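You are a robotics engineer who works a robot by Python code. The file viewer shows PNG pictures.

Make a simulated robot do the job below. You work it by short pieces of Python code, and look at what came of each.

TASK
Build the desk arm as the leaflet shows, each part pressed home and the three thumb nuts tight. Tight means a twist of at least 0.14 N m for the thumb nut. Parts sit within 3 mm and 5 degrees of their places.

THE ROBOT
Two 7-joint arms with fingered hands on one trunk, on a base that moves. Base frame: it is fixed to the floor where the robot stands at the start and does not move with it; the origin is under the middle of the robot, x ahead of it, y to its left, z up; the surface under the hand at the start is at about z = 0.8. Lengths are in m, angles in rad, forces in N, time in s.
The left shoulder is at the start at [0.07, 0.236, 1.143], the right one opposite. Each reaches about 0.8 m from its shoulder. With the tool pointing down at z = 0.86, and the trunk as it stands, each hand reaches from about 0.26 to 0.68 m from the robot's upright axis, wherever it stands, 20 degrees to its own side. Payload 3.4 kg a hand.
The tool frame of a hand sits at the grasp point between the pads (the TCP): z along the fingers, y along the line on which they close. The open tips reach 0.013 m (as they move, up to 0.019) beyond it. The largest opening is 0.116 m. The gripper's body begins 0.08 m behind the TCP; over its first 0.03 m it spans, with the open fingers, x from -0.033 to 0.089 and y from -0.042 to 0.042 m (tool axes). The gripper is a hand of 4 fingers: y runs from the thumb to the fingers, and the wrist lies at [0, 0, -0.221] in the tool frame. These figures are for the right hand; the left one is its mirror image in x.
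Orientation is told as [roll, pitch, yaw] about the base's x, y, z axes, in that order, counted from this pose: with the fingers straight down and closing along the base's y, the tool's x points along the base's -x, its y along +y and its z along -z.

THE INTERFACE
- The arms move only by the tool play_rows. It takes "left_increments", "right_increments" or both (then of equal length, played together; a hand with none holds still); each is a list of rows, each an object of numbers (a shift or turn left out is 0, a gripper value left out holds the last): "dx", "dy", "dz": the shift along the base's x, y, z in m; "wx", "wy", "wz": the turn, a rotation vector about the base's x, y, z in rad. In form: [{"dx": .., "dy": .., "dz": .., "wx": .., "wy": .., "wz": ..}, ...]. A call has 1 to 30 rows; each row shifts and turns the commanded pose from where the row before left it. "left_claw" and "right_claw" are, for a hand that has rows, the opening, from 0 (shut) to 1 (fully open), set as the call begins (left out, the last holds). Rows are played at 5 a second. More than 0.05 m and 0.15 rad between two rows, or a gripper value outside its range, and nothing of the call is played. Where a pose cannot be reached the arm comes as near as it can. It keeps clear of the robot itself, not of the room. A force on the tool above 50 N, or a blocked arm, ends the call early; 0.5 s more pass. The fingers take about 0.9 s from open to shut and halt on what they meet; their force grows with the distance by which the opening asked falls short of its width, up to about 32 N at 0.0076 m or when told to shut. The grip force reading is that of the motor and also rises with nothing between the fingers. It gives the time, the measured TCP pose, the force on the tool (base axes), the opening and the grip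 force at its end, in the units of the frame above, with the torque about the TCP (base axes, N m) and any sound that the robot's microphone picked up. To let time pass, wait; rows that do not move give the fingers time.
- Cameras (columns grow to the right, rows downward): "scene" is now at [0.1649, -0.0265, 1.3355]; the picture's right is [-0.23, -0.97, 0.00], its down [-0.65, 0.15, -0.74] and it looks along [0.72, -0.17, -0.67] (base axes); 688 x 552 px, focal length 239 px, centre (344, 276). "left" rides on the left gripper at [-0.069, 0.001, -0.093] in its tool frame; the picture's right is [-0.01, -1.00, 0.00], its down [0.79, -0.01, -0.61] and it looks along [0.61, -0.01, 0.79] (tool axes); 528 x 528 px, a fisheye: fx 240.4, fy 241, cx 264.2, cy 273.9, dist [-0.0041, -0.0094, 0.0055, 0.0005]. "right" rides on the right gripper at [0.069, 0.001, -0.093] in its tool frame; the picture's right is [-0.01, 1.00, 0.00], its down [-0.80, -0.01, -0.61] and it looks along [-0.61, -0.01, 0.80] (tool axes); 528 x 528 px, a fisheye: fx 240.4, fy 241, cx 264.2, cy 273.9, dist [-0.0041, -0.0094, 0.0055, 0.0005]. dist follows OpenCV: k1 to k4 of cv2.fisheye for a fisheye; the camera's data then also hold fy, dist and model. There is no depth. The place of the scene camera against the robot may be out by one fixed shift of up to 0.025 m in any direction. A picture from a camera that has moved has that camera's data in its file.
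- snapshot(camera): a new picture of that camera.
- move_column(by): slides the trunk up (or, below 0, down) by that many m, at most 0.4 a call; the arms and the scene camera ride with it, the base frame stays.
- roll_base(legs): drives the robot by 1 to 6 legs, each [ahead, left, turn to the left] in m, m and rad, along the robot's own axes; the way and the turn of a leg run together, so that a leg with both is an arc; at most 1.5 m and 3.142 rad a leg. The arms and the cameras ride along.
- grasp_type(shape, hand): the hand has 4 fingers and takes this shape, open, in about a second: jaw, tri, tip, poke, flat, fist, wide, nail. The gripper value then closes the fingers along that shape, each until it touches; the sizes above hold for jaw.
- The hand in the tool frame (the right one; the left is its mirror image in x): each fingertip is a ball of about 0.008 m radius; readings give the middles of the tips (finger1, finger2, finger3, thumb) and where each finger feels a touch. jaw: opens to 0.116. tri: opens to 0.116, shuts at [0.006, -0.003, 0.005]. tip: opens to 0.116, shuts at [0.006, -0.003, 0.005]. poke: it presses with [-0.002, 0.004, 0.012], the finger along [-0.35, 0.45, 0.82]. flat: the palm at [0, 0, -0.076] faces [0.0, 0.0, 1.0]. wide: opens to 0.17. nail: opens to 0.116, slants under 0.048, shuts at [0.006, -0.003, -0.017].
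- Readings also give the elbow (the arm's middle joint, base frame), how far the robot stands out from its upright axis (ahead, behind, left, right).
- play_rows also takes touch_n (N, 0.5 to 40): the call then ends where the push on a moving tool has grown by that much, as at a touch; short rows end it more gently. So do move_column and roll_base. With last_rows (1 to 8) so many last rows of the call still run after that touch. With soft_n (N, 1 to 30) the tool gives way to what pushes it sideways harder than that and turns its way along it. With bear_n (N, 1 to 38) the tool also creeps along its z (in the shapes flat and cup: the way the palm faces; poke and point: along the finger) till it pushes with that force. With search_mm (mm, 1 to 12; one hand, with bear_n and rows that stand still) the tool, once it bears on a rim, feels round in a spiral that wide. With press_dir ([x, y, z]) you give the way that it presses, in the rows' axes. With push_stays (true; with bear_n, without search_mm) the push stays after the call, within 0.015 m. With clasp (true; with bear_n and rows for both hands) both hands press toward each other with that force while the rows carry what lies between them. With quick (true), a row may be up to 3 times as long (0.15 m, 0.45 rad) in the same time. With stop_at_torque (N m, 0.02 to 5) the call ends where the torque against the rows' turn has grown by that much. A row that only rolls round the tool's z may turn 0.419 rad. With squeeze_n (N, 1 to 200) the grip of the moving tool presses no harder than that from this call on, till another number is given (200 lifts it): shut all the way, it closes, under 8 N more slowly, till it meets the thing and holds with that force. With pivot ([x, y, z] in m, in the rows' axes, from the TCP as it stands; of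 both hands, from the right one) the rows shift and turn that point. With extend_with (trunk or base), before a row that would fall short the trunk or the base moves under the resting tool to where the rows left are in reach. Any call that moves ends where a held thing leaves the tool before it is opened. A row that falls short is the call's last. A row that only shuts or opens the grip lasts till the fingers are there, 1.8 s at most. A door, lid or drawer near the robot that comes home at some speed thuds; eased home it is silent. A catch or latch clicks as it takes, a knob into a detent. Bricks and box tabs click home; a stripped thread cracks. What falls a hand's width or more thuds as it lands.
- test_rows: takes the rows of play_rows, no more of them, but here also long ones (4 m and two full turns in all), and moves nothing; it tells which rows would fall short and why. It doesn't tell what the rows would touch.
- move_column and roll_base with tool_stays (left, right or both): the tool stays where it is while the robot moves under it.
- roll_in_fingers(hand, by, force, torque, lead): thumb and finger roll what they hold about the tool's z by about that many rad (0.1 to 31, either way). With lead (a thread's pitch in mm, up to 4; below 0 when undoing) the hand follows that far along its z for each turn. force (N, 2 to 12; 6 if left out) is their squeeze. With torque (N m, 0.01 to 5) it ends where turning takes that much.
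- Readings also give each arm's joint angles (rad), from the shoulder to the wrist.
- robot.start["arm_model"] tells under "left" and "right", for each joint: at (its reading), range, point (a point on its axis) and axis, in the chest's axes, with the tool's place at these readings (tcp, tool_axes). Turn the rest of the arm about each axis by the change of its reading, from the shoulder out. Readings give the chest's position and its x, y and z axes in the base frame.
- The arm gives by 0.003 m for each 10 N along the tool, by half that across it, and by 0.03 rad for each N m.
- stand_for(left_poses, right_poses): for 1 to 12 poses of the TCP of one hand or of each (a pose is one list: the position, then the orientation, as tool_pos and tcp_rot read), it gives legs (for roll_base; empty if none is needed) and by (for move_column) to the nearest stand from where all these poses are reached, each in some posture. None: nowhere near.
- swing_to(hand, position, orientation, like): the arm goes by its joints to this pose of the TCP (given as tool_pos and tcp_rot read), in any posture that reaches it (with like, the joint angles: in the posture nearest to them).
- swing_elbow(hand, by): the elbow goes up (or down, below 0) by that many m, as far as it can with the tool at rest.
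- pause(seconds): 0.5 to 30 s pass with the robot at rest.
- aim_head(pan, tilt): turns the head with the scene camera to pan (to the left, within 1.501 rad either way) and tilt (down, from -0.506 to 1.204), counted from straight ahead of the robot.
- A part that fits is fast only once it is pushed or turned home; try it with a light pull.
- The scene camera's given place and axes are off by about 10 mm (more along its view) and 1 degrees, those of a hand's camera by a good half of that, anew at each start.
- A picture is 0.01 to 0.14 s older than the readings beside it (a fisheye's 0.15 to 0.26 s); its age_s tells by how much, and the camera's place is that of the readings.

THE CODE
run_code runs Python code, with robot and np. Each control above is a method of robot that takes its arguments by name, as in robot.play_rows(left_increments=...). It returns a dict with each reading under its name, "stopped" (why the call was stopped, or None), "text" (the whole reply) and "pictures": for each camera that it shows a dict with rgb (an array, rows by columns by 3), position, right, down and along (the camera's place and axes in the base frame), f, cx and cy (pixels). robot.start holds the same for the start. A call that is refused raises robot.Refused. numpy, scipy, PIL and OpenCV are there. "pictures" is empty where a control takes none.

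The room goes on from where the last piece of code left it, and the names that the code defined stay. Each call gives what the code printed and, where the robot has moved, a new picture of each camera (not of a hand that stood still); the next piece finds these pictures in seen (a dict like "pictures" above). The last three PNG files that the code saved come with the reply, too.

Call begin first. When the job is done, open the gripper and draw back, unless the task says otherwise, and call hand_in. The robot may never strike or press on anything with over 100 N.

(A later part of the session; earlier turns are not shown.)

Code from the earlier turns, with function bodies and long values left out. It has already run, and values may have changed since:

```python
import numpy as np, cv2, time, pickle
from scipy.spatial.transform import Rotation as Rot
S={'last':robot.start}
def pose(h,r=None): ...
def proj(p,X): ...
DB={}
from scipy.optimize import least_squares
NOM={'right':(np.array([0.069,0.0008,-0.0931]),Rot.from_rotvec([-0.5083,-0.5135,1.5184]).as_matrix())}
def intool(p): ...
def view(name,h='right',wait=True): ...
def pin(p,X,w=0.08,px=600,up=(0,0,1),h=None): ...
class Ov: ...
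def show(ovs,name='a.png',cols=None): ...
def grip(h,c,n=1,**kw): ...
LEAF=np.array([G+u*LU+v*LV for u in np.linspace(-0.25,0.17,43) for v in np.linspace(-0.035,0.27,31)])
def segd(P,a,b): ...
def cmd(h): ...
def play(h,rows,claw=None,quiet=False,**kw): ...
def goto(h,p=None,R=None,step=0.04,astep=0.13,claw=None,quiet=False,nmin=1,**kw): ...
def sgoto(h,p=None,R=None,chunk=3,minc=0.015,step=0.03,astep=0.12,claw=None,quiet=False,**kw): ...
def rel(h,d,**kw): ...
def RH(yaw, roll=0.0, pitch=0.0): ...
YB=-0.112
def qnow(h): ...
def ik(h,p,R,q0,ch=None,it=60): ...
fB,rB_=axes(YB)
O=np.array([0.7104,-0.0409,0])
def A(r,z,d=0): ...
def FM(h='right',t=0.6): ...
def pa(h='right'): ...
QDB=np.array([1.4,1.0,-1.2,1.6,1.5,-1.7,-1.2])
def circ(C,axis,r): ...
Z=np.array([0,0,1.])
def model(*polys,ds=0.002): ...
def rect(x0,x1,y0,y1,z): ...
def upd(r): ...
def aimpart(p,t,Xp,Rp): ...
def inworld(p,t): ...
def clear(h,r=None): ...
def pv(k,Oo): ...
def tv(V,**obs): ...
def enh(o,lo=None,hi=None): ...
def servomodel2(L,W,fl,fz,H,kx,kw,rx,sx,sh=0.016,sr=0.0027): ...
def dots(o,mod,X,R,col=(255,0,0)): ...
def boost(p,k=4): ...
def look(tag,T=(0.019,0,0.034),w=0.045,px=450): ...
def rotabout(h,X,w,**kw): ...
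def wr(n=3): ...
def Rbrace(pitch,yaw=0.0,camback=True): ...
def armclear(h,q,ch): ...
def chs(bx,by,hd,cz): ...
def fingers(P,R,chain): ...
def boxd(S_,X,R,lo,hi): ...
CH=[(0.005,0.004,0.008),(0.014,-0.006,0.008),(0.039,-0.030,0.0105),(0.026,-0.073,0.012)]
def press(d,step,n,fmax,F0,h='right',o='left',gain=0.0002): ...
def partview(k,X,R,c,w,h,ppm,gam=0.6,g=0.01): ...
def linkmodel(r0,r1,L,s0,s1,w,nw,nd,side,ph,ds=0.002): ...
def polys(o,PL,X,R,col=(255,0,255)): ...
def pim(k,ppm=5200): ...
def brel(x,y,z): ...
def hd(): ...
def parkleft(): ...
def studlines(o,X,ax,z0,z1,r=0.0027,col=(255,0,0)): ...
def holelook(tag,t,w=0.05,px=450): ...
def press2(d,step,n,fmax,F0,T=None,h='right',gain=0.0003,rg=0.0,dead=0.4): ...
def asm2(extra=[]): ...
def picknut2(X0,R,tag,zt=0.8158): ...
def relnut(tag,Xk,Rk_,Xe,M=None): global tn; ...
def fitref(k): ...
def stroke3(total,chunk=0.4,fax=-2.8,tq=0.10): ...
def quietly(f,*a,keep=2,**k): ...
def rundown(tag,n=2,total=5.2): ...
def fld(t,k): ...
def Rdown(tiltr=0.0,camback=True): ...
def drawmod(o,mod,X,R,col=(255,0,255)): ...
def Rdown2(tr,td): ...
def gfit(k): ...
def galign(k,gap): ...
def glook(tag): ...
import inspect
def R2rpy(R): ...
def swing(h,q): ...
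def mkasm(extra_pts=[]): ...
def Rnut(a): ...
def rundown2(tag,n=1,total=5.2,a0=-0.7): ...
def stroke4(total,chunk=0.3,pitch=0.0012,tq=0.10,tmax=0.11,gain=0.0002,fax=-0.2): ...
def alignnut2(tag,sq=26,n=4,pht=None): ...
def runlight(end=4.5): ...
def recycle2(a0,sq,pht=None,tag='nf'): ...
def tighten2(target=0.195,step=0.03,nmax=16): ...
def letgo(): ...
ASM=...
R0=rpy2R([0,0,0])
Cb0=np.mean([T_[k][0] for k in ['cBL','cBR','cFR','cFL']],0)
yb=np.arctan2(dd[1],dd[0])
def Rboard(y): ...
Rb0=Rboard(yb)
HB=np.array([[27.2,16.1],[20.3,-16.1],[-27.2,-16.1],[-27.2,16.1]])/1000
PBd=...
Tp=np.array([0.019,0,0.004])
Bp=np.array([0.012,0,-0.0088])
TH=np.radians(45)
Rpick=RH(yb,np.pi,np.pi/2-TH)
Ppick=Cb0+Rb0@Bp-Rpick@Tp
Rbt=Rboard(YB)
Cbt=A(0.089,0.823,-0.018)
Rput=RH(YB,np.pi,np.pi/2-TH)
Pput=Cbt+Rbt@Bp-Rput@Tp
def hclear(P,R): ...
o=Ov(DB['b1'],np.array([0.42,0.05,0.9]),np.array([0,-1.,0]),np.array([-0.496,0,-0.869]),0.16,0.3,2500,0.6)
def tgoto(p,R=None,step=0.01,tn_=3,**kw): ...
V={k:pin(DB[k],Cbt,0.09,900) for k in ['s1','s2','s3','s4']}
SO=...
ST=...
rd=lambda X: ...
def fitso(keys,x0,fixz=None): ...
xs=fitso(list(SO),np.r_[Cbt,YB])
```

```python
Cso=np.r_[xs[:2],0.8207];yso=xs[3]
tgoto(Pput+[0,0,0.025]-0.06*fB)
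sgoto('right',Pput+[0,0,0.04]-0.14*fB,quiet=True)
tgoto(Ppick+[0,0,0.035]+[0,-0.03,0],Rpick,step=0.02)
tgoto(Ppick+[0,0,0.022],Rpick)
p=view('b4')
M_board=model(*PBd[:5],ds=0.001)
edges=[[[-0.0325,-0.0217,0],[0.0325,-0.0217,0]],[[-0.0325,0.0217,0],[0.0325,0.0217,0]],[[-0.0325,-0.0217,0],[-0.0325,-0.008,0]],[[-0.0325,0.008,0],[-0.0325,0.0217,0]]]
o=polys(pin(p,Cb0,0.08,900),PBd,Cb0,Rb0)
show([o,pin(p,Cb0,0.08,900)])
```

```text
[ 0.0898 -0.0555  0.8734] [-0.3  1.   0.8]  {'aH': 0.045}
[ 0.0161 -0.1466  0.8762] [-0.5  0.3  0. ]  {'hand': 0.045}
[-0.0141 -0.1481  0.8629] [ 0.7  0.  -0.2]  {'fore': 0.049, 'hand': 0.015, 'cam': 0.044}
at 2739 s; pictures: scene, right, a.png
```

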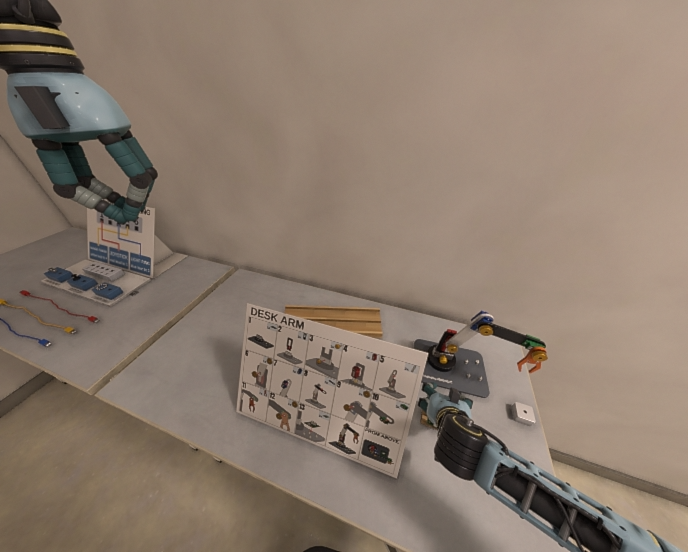

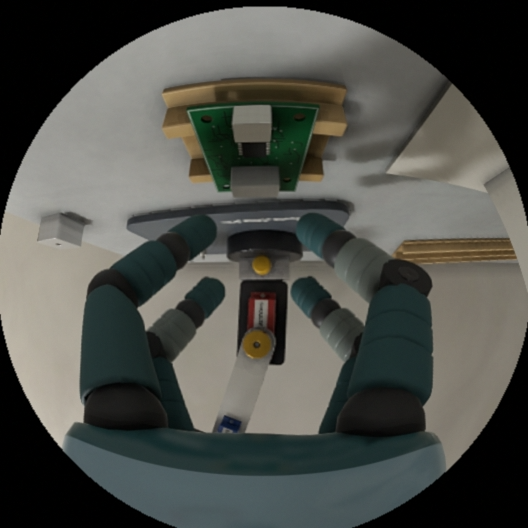

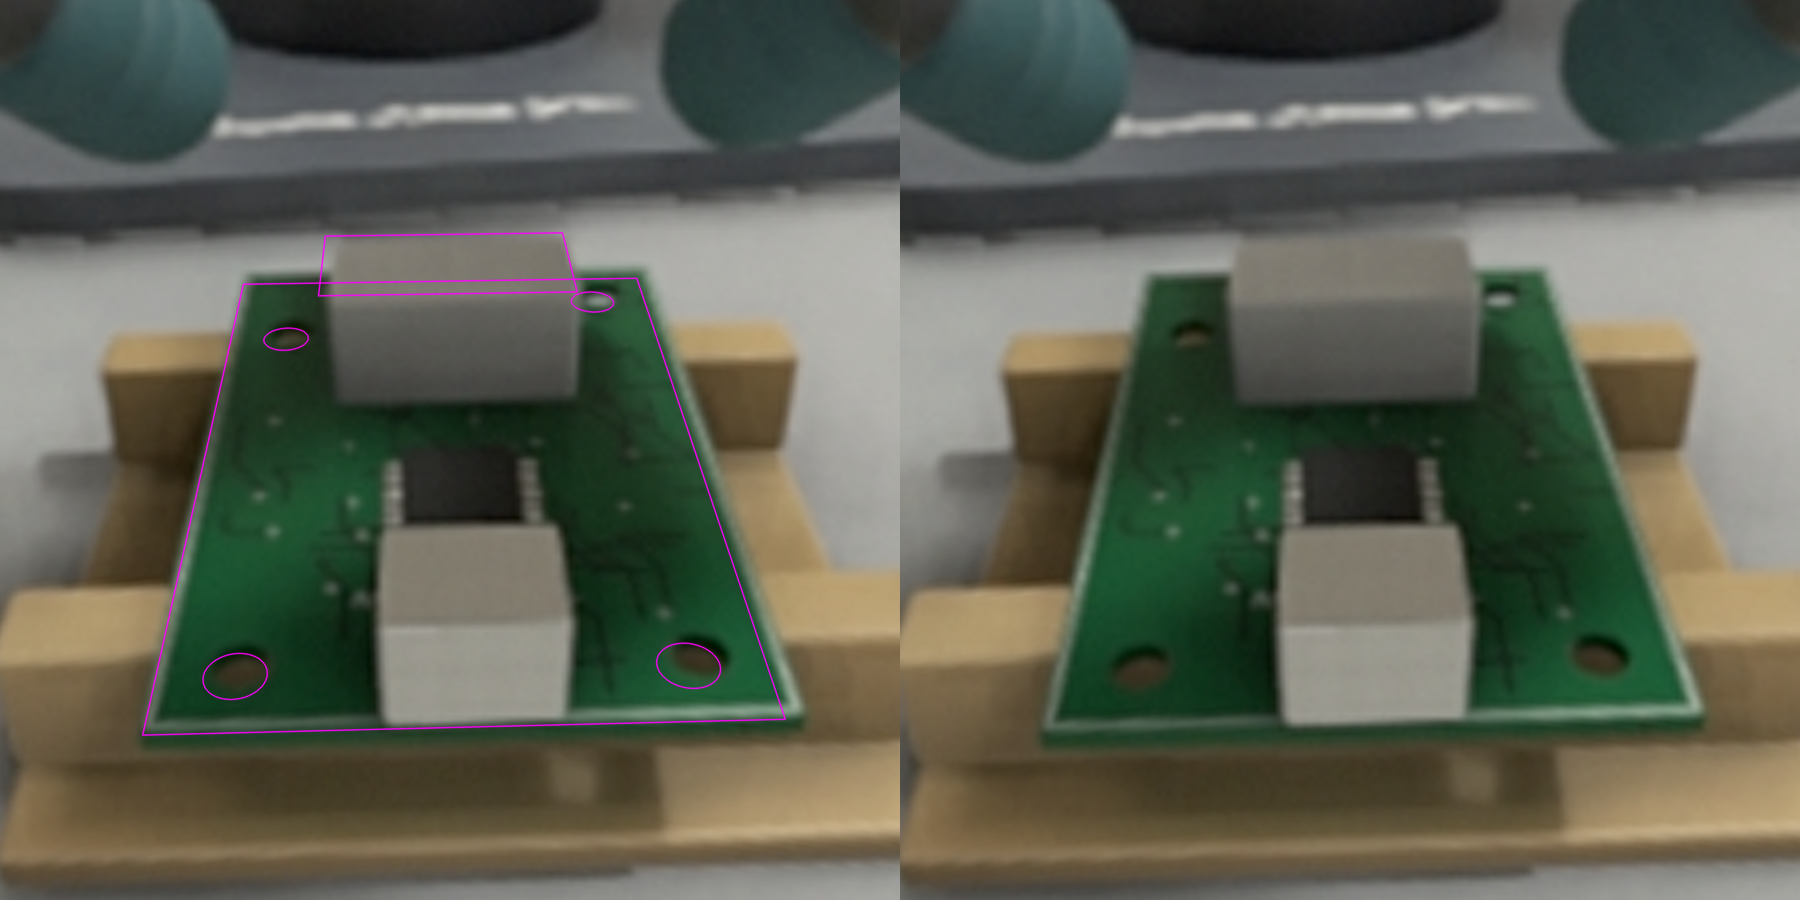

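```python
def fitholes(o,uvs,X0,R0_,dof=(1,1,1,0,0,1),extra=[]):
    p=o.p;P=np.vstack([np.c_[HB,np.zeros(4)]]+[np.array([e[0]]) for e in extra]);U=np.array([o.uv(*uv)[1:] for uv in list(uvs)+[e[1] for e in extra]]);dof=np.array(dof,bool)
    def ps(y):
        x=np.zeros(6);x[dof]=y;return X0+R0_@x[:3],R0_@Rot.from_rotvec(x[3:]).as_matrix()
    s=least_squares(lambda y:(proj(p,ps(y)[0]+P@ps(y)[1].T)-U).ravel(),np.zeros(dof.sum()),x_scale=1e-3)
    print('fit',np.round(s.x*1000,1),'rms',round(float(np.sqrt((s.fun**2).mean())),2));return ps(s.x)
X1,R1=fitholes(pin(p,Cb0,0.08,900),[(600,294),(293,333),(241,668),(701,655)],Cb0,Rb0);print(X1)
PBd[5]=rect(0.0063,0.0183,-0.011,0.011,-0.0116)
Bp=np.array([0.012,0,-0.0085])
Rtb=Rpick.T@Rb0;tB=(Tp-Rtb@Bp,Rtb)
P1,Rr=aimpart(p,tB,X1,R1)
tgoto(P1+[0,0,0.008],Rr,step=0.005)
tgoto(P1,Rr,step=0.002,tn_=2)
p=view('b5');o=polys(pin(intool(p),tB[0],0.08,900,up=Rpick.T@Z),PBd,*tB)
show([o,pin(intool(p),tB[0],0.08,900,up=Rpick.T@Z)])
```

```text
fit [-0.3  0.7 -1.1  1. ] rms 0.26
[ 0.5089 -0.0154  0.817 ]
[-0.0135 -0.1473  0.849 ] [ 0.2  0.  -0.2]  {'fore': 0.043, 'hand': 0.015, 'cam': 0.047}
[-0.0141 -0.147   0.8422] [ 0.3 -0.7  1.6]  {'fore': 0.04, 'hand': 0.014, 'cam': 0.048}
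at 2742 s; pictures: scene, right, a.png
```

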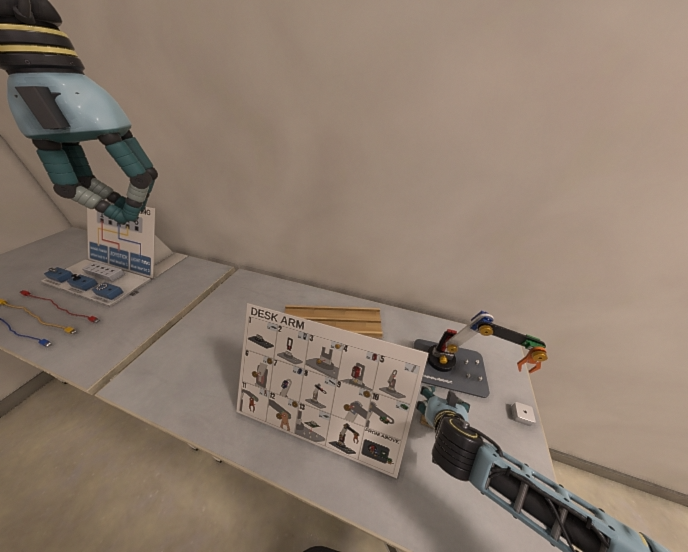

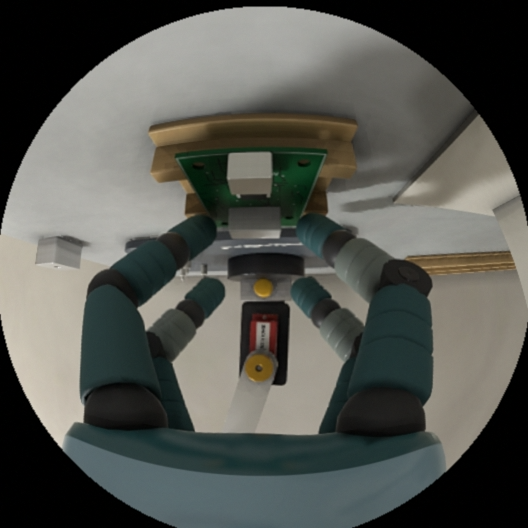

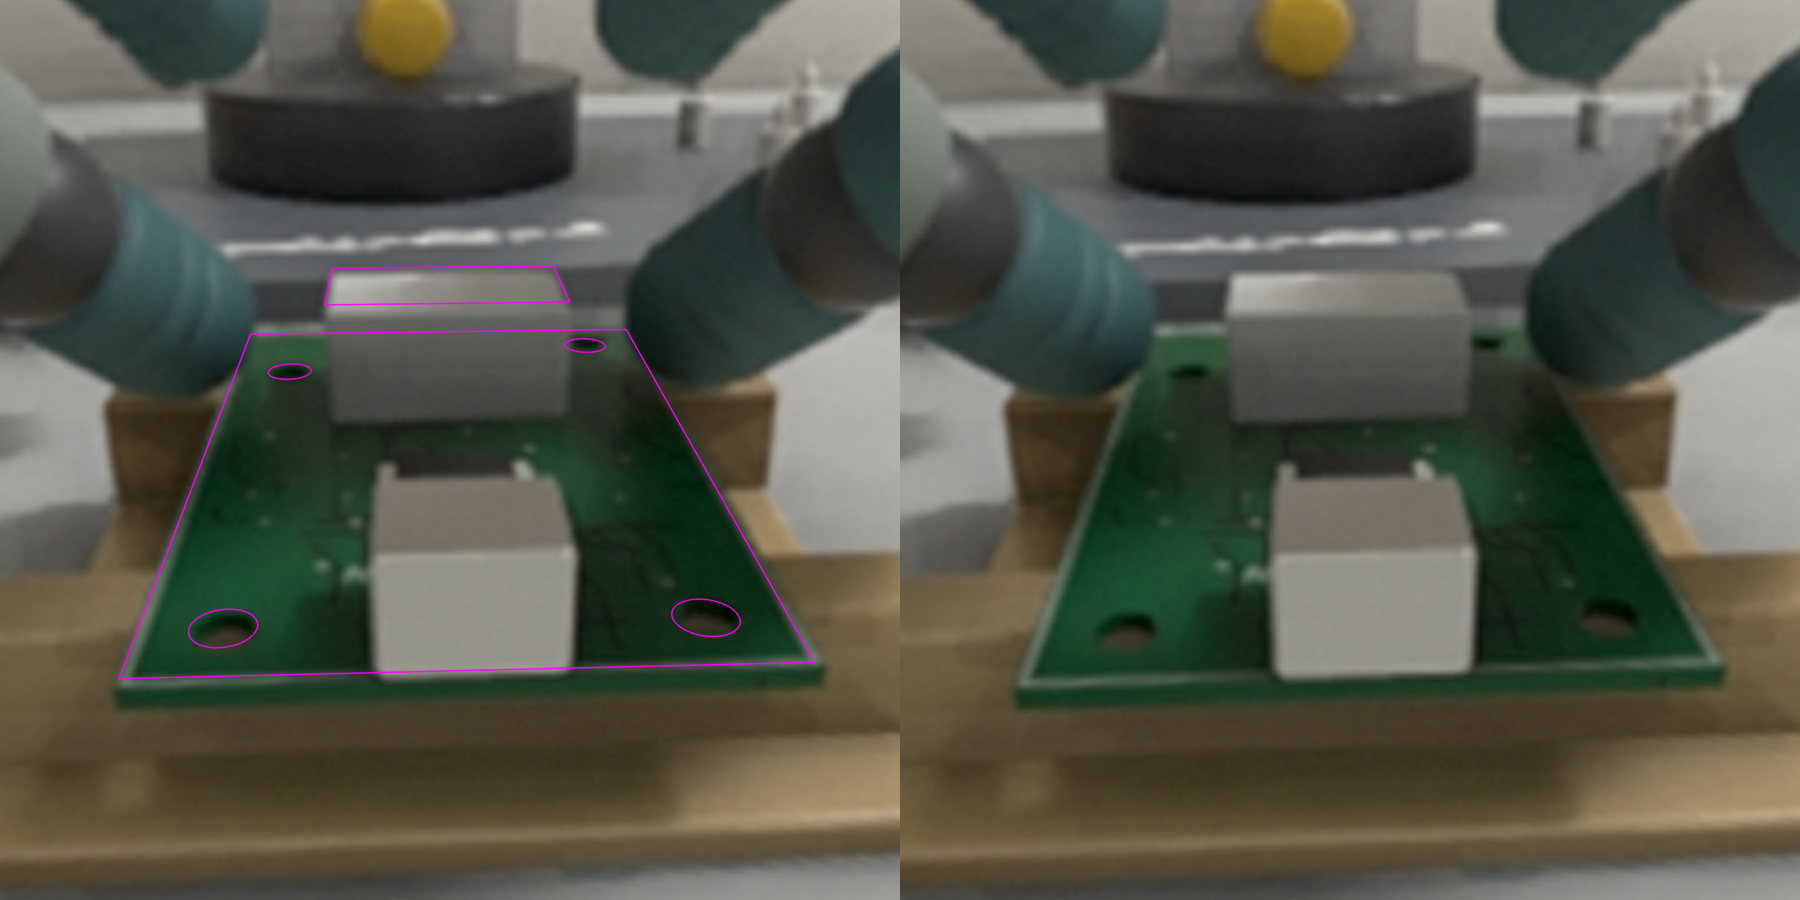

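```python
print(np.round(FM('right'),2),S['last'].get('right_touch'))
r=grip('right',0.0,n=7,squeeze_n=20);print(r['right_fingertips'])
view('b6')
r=rel('right',[0,0,0.007],step=0.002)
view('b7')
upT=Rpick.T@Z
show([polys(pin(intool(DB[k]),tB[0],0.08,900,up=upT),PBd,*tB) for k in ['b6','b7']])
```

```text
[0.05 0.37 3.02] [[0.0229, 0.0275, 0.0139], None, None, [0.023, -0.0274, 0.0143]]
t=2744.4 right p=[0.5323, -0.0184, 0.8424] rpy=[0.004, -0.777, -0.175] F=[0.4, -1.1, 4.4] M=[0.04, 0.01, 0.0] w=0.0146 g=20.2 stop=None left_mean force: [0.07, 0.12, -0.12] | right_mean force: [-0.08, -0.36, 3.84] | right_touch: [[0.0227, 0.0241, 0.0143], -, -, [0.0219, -0.0196, 0.0147]] | right zturn: [3.665, -3.84]
[[0.0193, 0.0217, 0.0052], [-0.0186, 0.005, 0.0031], [-0.0181, -0.0051, 0.0041], [0.0189, -0.0193, 0.0043]]
t=2746.1 right p=[0.5312, -0.0186, 0.847] rpy=[0.002, -0.777, -0.173] F=[-0.6, 1.0, -0.7] M=[-0.01, 0.01, -0.06] w=0.0154 g=8.6 stop=None right_touch: [[0.0217, 0.0243, 0.0135], -, -, [0.0221, -0.0197, 0.0143]] | right zturn: [3.665, -3.84]
at 2747 s; pictures: scene, right, a.png
```

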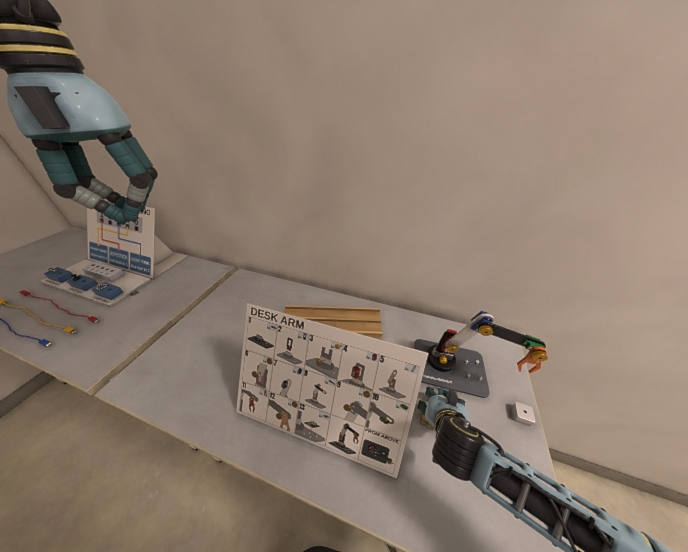

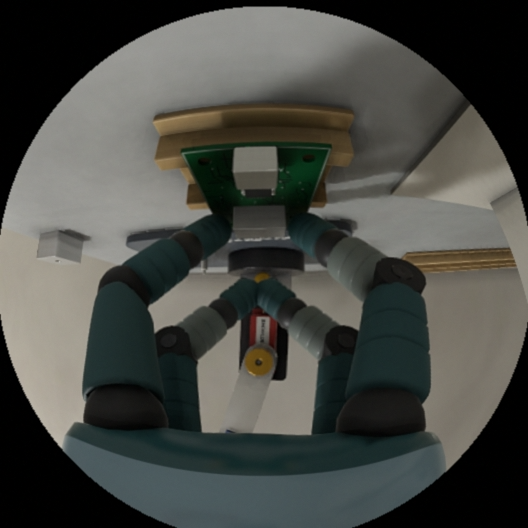

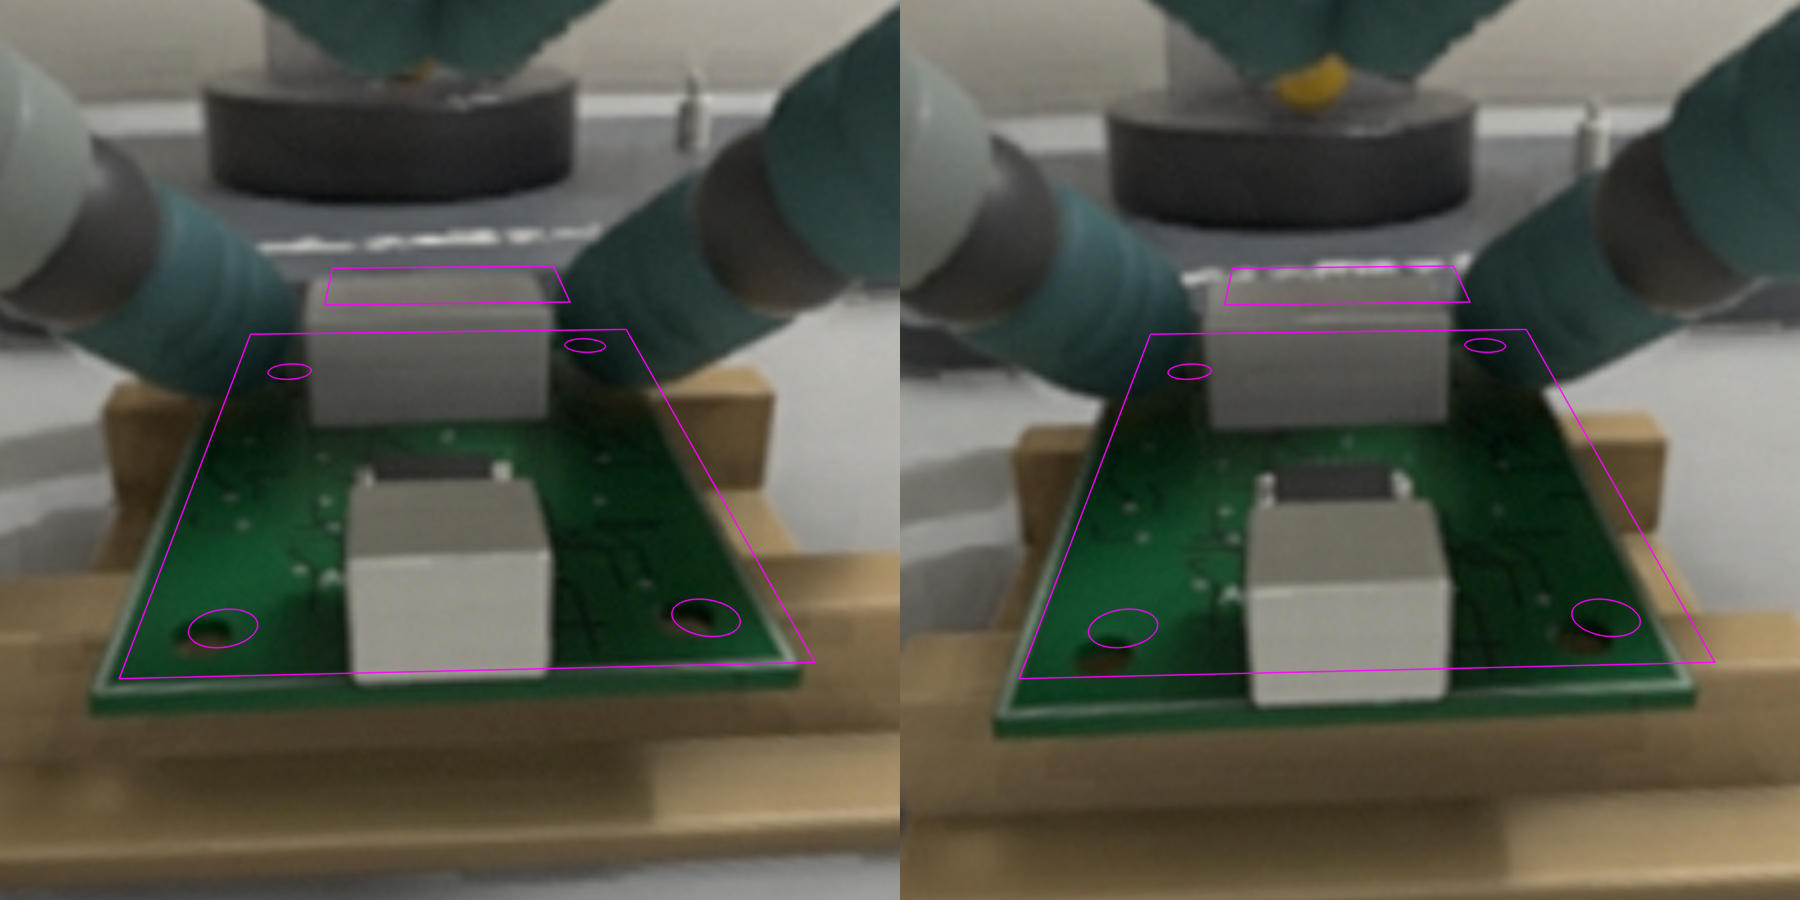

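```python
r=goto('right',cmd('right')[0]+[0,0,-0.0058],step=0.0015,quiet=True);print(np.round(FM('right'),2),S['last'].get('right_touch'))
r=grip('right',0.32,n=4,quiet=True);print(r['right_mean force'],r.get('right_touch'))
r=rel('right',[0,0,0.006],step=0.002,quiet=True)
p=view('b8')
o=pin(intool(p),tB[0]-0.004*upT,0.08,900,up=upT)
show([o])
```

```text
[-0.09  0.57  0.36] [[0.0215, 0.0241, 0.0138], None, None, [0.0219, -0.0194, 0.0142]]
[0.11, 0.35, 0.47] None
at 2751 s; pictures: scene, right, a.png
```

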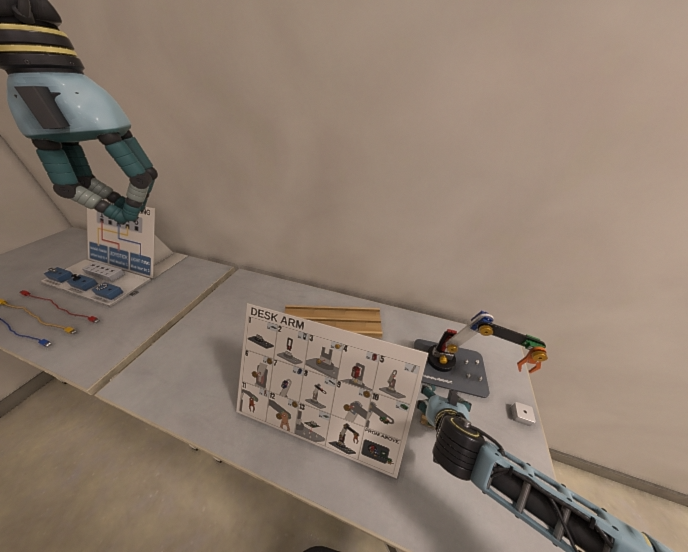

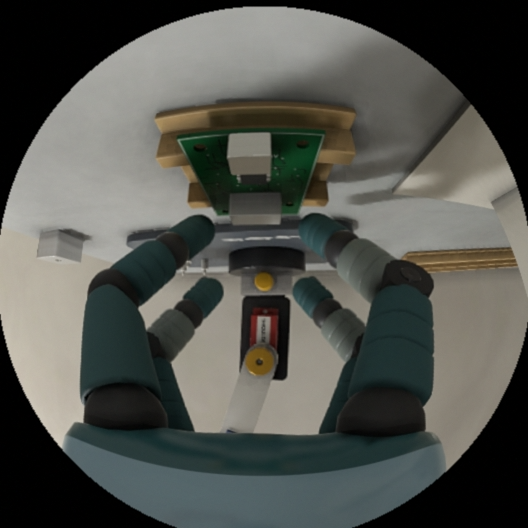

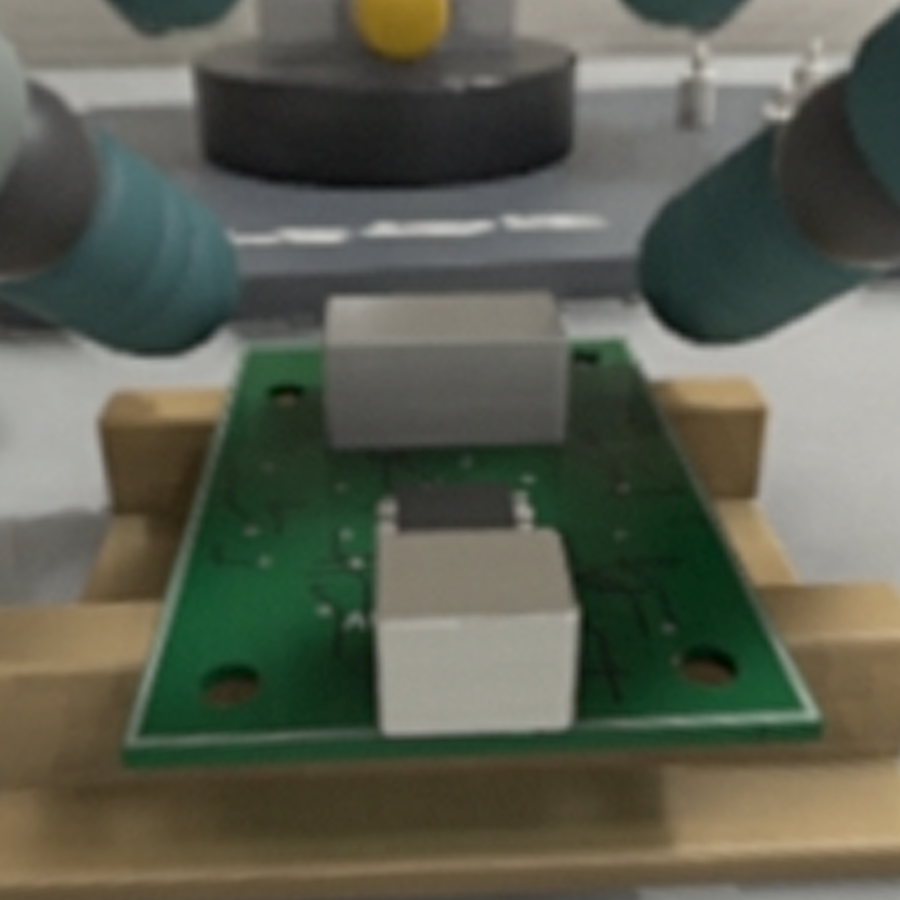

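```python
t=fitholes(o,[(583,359),(287,396),(231,685),(707,667)],tB[0]-0.005*upT,tB[1]);print(np.round(t[1].T@(t[0]-tB[0])*1000,1))
Xb,Rb=inworld(p,t);print(Xb)
Bp=np.array([0.0118,0,-0.0092]);tB=(Tp-Rtb@Bp,Rtb)
P1,Rr=aimpart(p,tB,Xb,Rb)
tgoto(P1+[0,0,0.004],Rr,step=0.002)
r=grip('right',0.225,n=3,quiet=True);print(r['right_fingertips'],r.get('right_touch'))
F0=FM('right',1.0);print(F0)
for i in range(9):
    r=play('right',[{'dz':-0.0007}]+[{}]*3,quiet=True);F=np.array(r['right_mean force'])-F0;print(pose('right')[0],np.round(F,1),r.get('right_touch'))
    if F[2]>0.8: break
p=view('b9')
show([polys(pin(intool(p),tB[0],0.08,900,up=upT),PBd,*tB)])
```

```text
fit [ -1.2   0.    1.6 -13.2] rms 0.32
[-1.2 -0.   6.6]
[ 0.5081 -0.016   0.8176]
[-0.015  -0.1487  0.8474] [ 0.7  0.4 -0.6]  {'fore': 0.044, 'hand': 0.015, 'cam': 0.047}
[[0.0189, 0.0204, 0.0042], [-0.0187, 0.0207, 0.0047], [-0.0185, -0.0212, 0.0058], [0.0185, -0.0215, 0.0047]] None
[-0.12  0.03  0.11]
[ 0.5302 -0.0183  0.8468] [ 0.3 -0.2  0.1] None
[ 0.5305 -0.0173  0.8449] [-0.1 -0.1 -0.1] None
[ 0.5309 -0.0181  0.844 ] [-0.   0.2 -0.4] None
[ 0.5306 -0.017   0.8434] [ 0.3 -0.  -0.3] None
[ 0.5313 -0.0191  0.8431] [ 0.3  0.2 -0.1] None
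[ 0.5312 -0.0187  0.8426] [ 0.3 -0.3  0.2] None
[ 0.5309 -0.0178  0.8412] [ 0.3 -0.2  0.7] [None, None, None, [0.0243, -0.0216, 0.01]]
[ 0.5302 -0.0176  0.8415] [ 0.1 -0.9  2.2] [[0.0234, 0.0207, 0.0094], None, None, [0.0234, -0.0201, 0.0116]]
at 2762 s; pictures: scene, right, a.png
```

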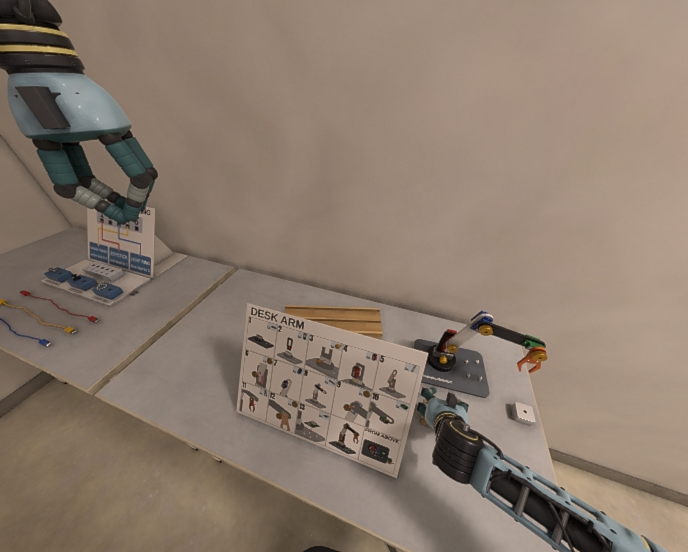

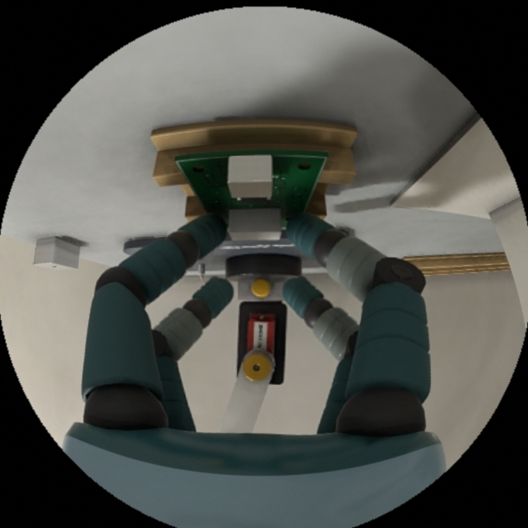

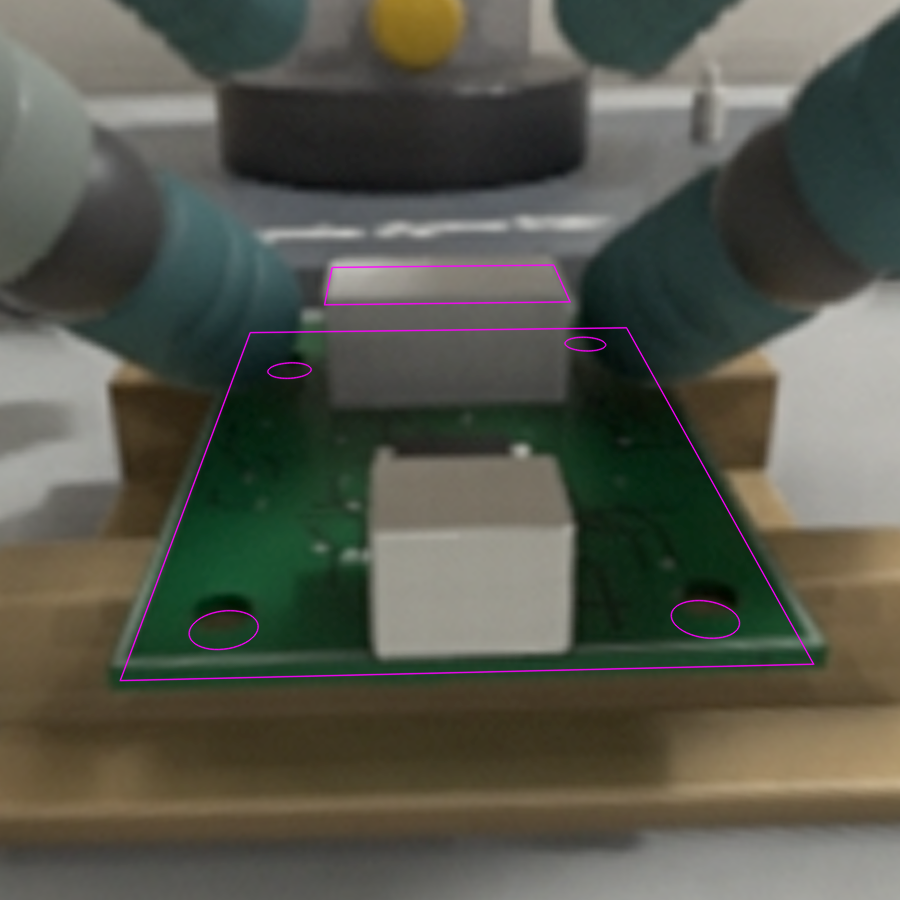

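```python
r=play('right',[{'dz':0.0006}]+[{}]*2,quiet=True)
r=grip('right',0.0,n=7,squeeze_n=20);print(r['right_fingertips'])
view('b10')
r=rel('right',[0,0,0.007],step=0.002)
view('b11')
r=upd(robot.pause(seconds=8));print(r['right_gripper_width'],r['right_grip_force'],r.get('right_touch'))
view('b12')
Bp=np.array([0.0118,0,-0.008]);tB=(Tp-Rtb@Bp,Rtb)
show([polys(pin(intool(DB[k]),tB[0],0.08,660,up=upT),PBd,*tB) for k in ['b10','b11','b12']])
```

```text
t=2764.8 right p=[0.5301, -0.0181, 0.8416] rpy=[0.006, -0.784, -0.159] F=[0.5, 0.1, 2.3] M=[0.08, 0.0, 0.01] w=0.016 g=19.9 stop=None left_mean force: [0.13, -0.06, 0.24] | right_mean force: [-0.31, -0.04, 2.32] | right_touch: [[0.0206, 0.0219, 0.0126], -, -, [0.0212, -0.022, 0.013]] | right zturn: [3.665, -3.84]
[[0.019, 0.02, 0.0051], [-0.019, 0.0055, 0.0048], [-0.0186, -0.0045, 0.0044], [0.0177, -0.021, 0.0055]]
t=2766.5 right p=[0.5298, -0.0185, 0.8475] rpy=[0.003, -0.786, -0.158] F=[0.3, -0.3, -0.2] M=[-0.01, -0.05, 0.06] w=0.0156 g=9.7 stop=None right_touch: [[0.0207, 0.0218, 0.0145], -, -, [0.0211, -0.0219, 0.014]] | right zturn: [3.665, -3.84]
0.0156 9.1 [[0.0215, 0.0221, 0.0143], None, None, [0.0205, -0.0219, 0.0138]]
at 2776 s; pictures: scene, right, a.png
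```

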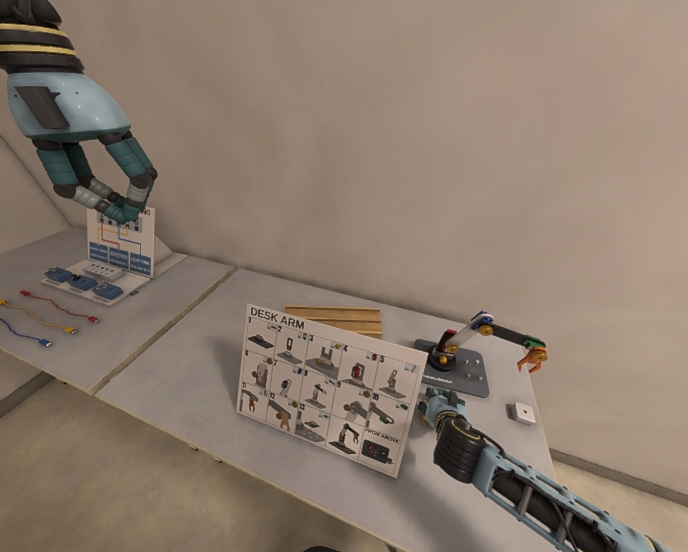

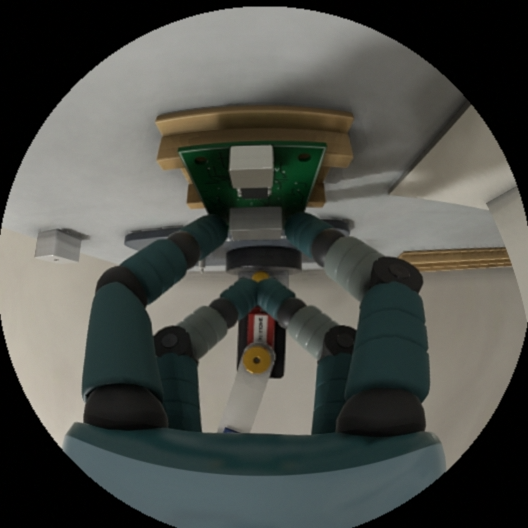

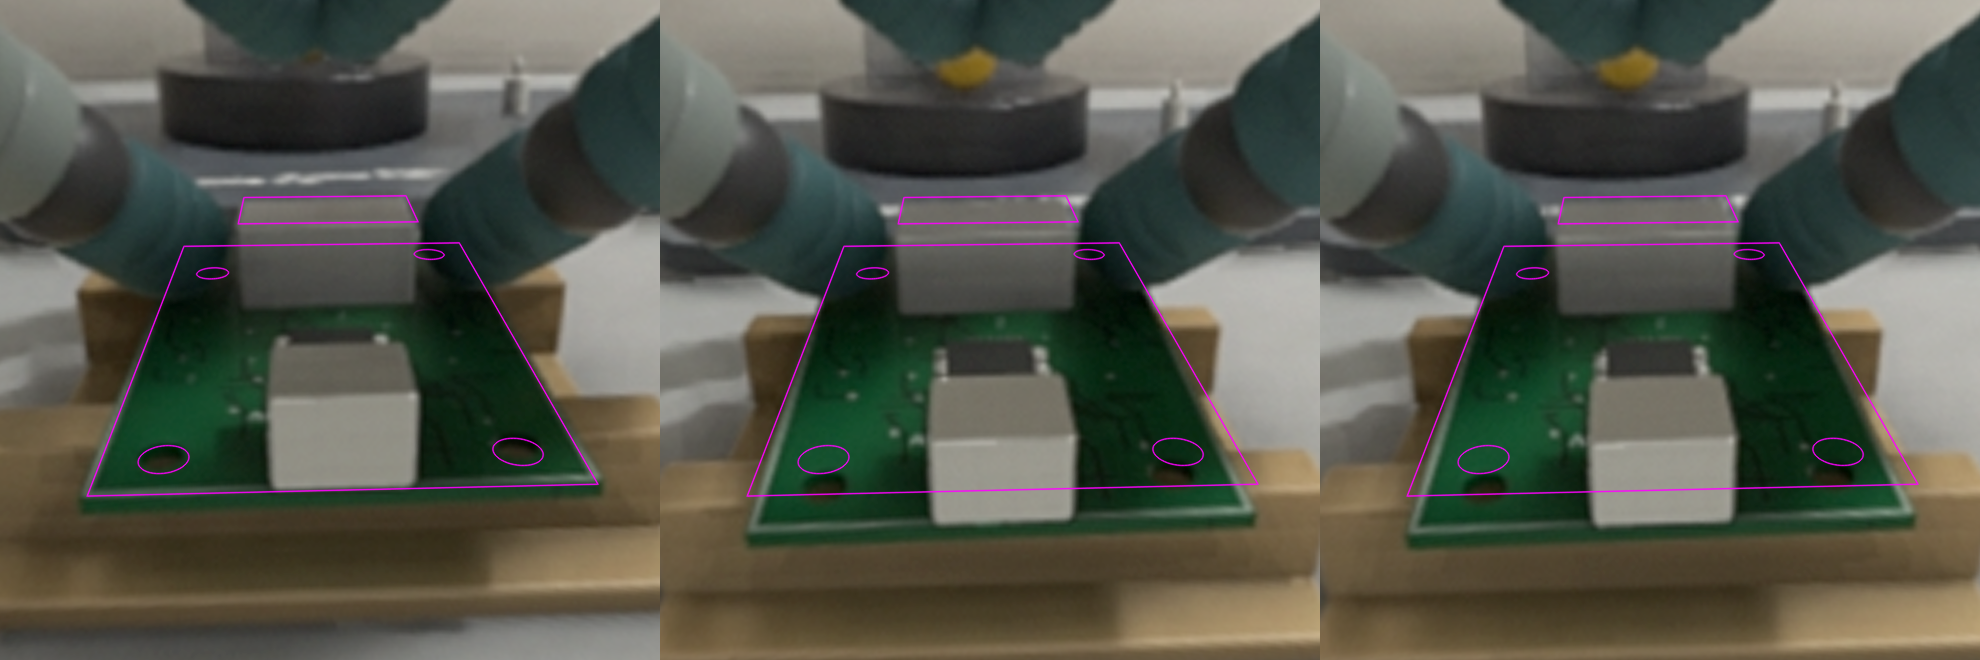

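```python
r=goto('right',cmd('right')[0]+[0,0,-0.0065],step=0.0015,quiet=True);print(np.round(FM('right'),2),S['last'].get('right_touch'))
r=grip('right',0.28,n=4,quiet=True);print(r['right_mean force'],r.get('right_touch'))
r=rel('right',[0,0,0.002],step=0.002,quiet=True)
p=view('b13')
M_bd=model(*edges,ds=0.001)
Bp=np.array([0.0118,0,-0.0098]);tB=(Tp-Rtb@Bp,Rtb)
o=pin(intool(p),tB[0],0.08,900,up=upT)
show([o,polys(pin(intool(p),tB[0],0.08,900,up=upT),PBd,*tB)])
```

```text
[-0.02  0.14  0.25] [[0.0209, 0.0218, 0.0125], None, None, [0.0212, -0.0226, 0.0128]]
[0.09, -0.09, -0.03] None
at 2780 s; pictures: scene, right, a.png
```

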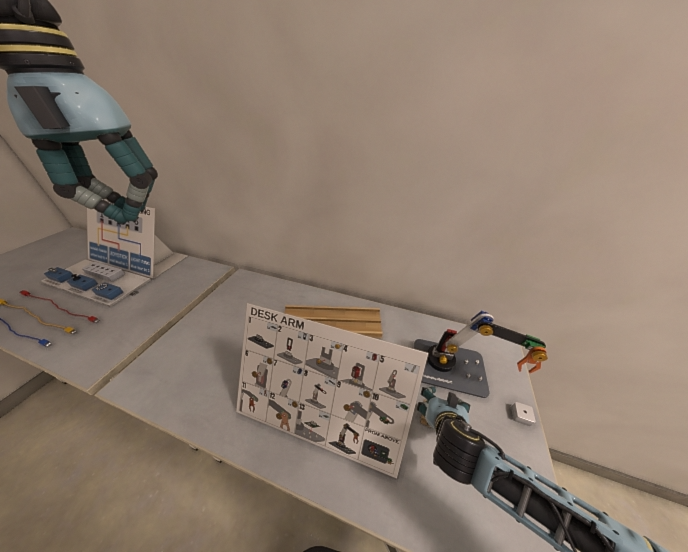

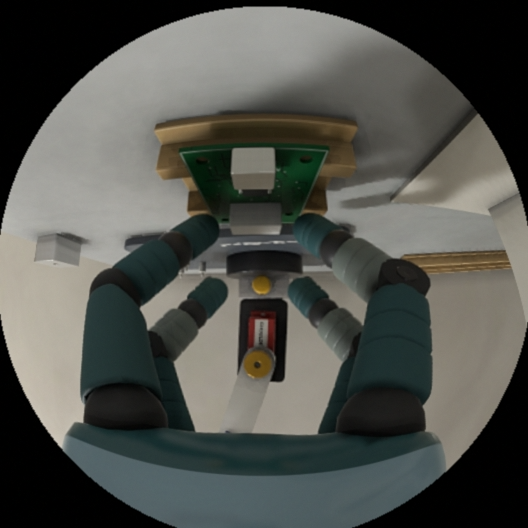

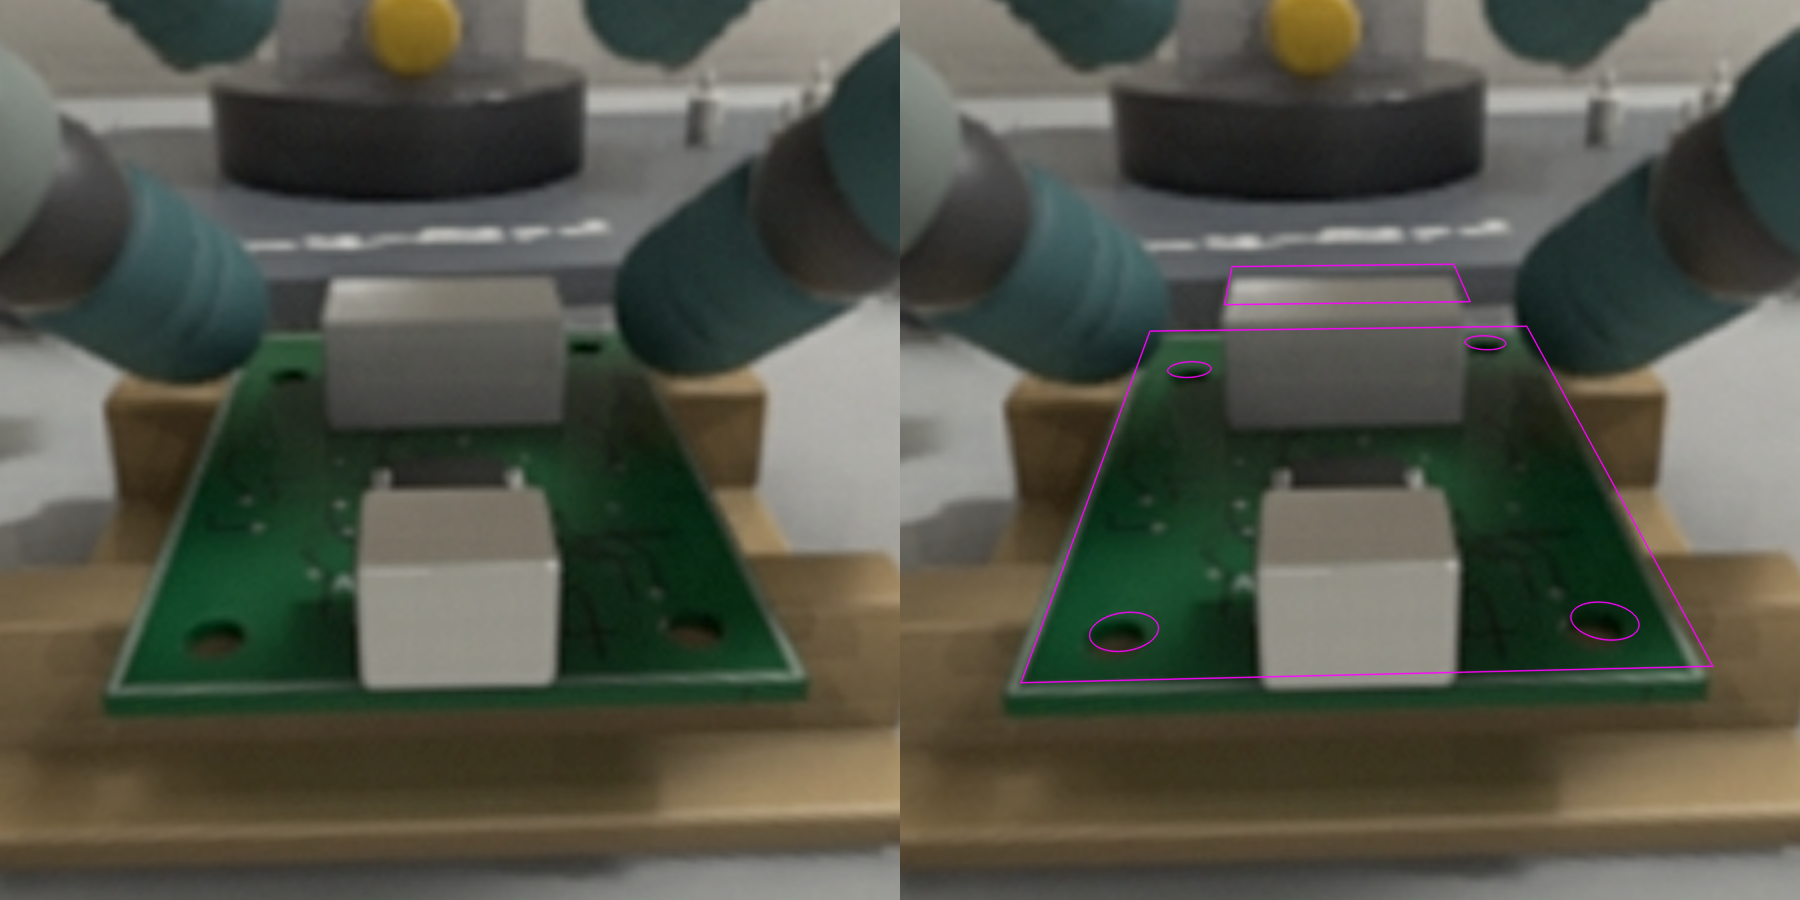

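```python
r=grip('right',0.175,n=5,squeeze_n=20);print(r['right_fingertips'])
F0=np.array([0,0,-0.1])
for i in range(6):
    r=play('right',[{'dz':-0.0007}]+[{}]*3,quiet=True);F=np.array(r['right_mean force'])-F0;print(pose('right')[0],np.round(F,1),r['right_grip_force'],r.get('right_touch'))
    if F[2]>5: break
p=view('b14')
show([polys(pin(intool(p),tB[0],0.08,900,up=upT),PBd,*tB)])
```

```text
t=2781.8 right p=[0.5304, -0.0188, 0.8435] rpy=[0.005, -0.784, -0.159] F=[-0.6, 0.5, 0.3] M=[0.01, -0.01, 0.03] w=0.0207 g=0.1 stop=None left_mean force: [0.05, 0.08, 0.15] | right_mean force: [0.24, -0.22, 0.06] | right_touch: [[0.0188, 0.0105, 0.0049], -, -, [0.0191, -0.0118, 0.0062]] | right zturn: [3.665, -3.84]
[[0.0198, 0.0175, 0.0058], [-0.0196, 0.0181, 0.0045], [-0.0196, -0.018, 0.0054], [0.0195, -0.0186, 0.0047]]
[ 0.5303 -0.0184  0.8433] [ 0.1 -0.6  1.7] 0.0 [[0.019, 0.0109, 0.0046], None, None, [0.0219, -0.0166, 0.0092]]
[ 0.5302 -0.0186  0.8432] [-0.4  0.2  4. ] 0.1 [[0.0219, 0.0177, 0.0117], None, None, [0.0223, -0.018, 0.0118]]
[ 0.5302 -0.0184  0.8433] [-0.7  0.3  4.5] 0.0 [[0.0214, 0.0178, 0.0117], None, None, [0.0216, -0.0169, 0.0108]]
[ 0.5302 -0.0186  0.8432] [-0.1  0.2  6.7] 0.1 [[0.0197, 0.015, 0.0075], None, None, [0.0226, -0.019, 0.013]]
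at 2786 s; pictures: scene, right, a.png
```

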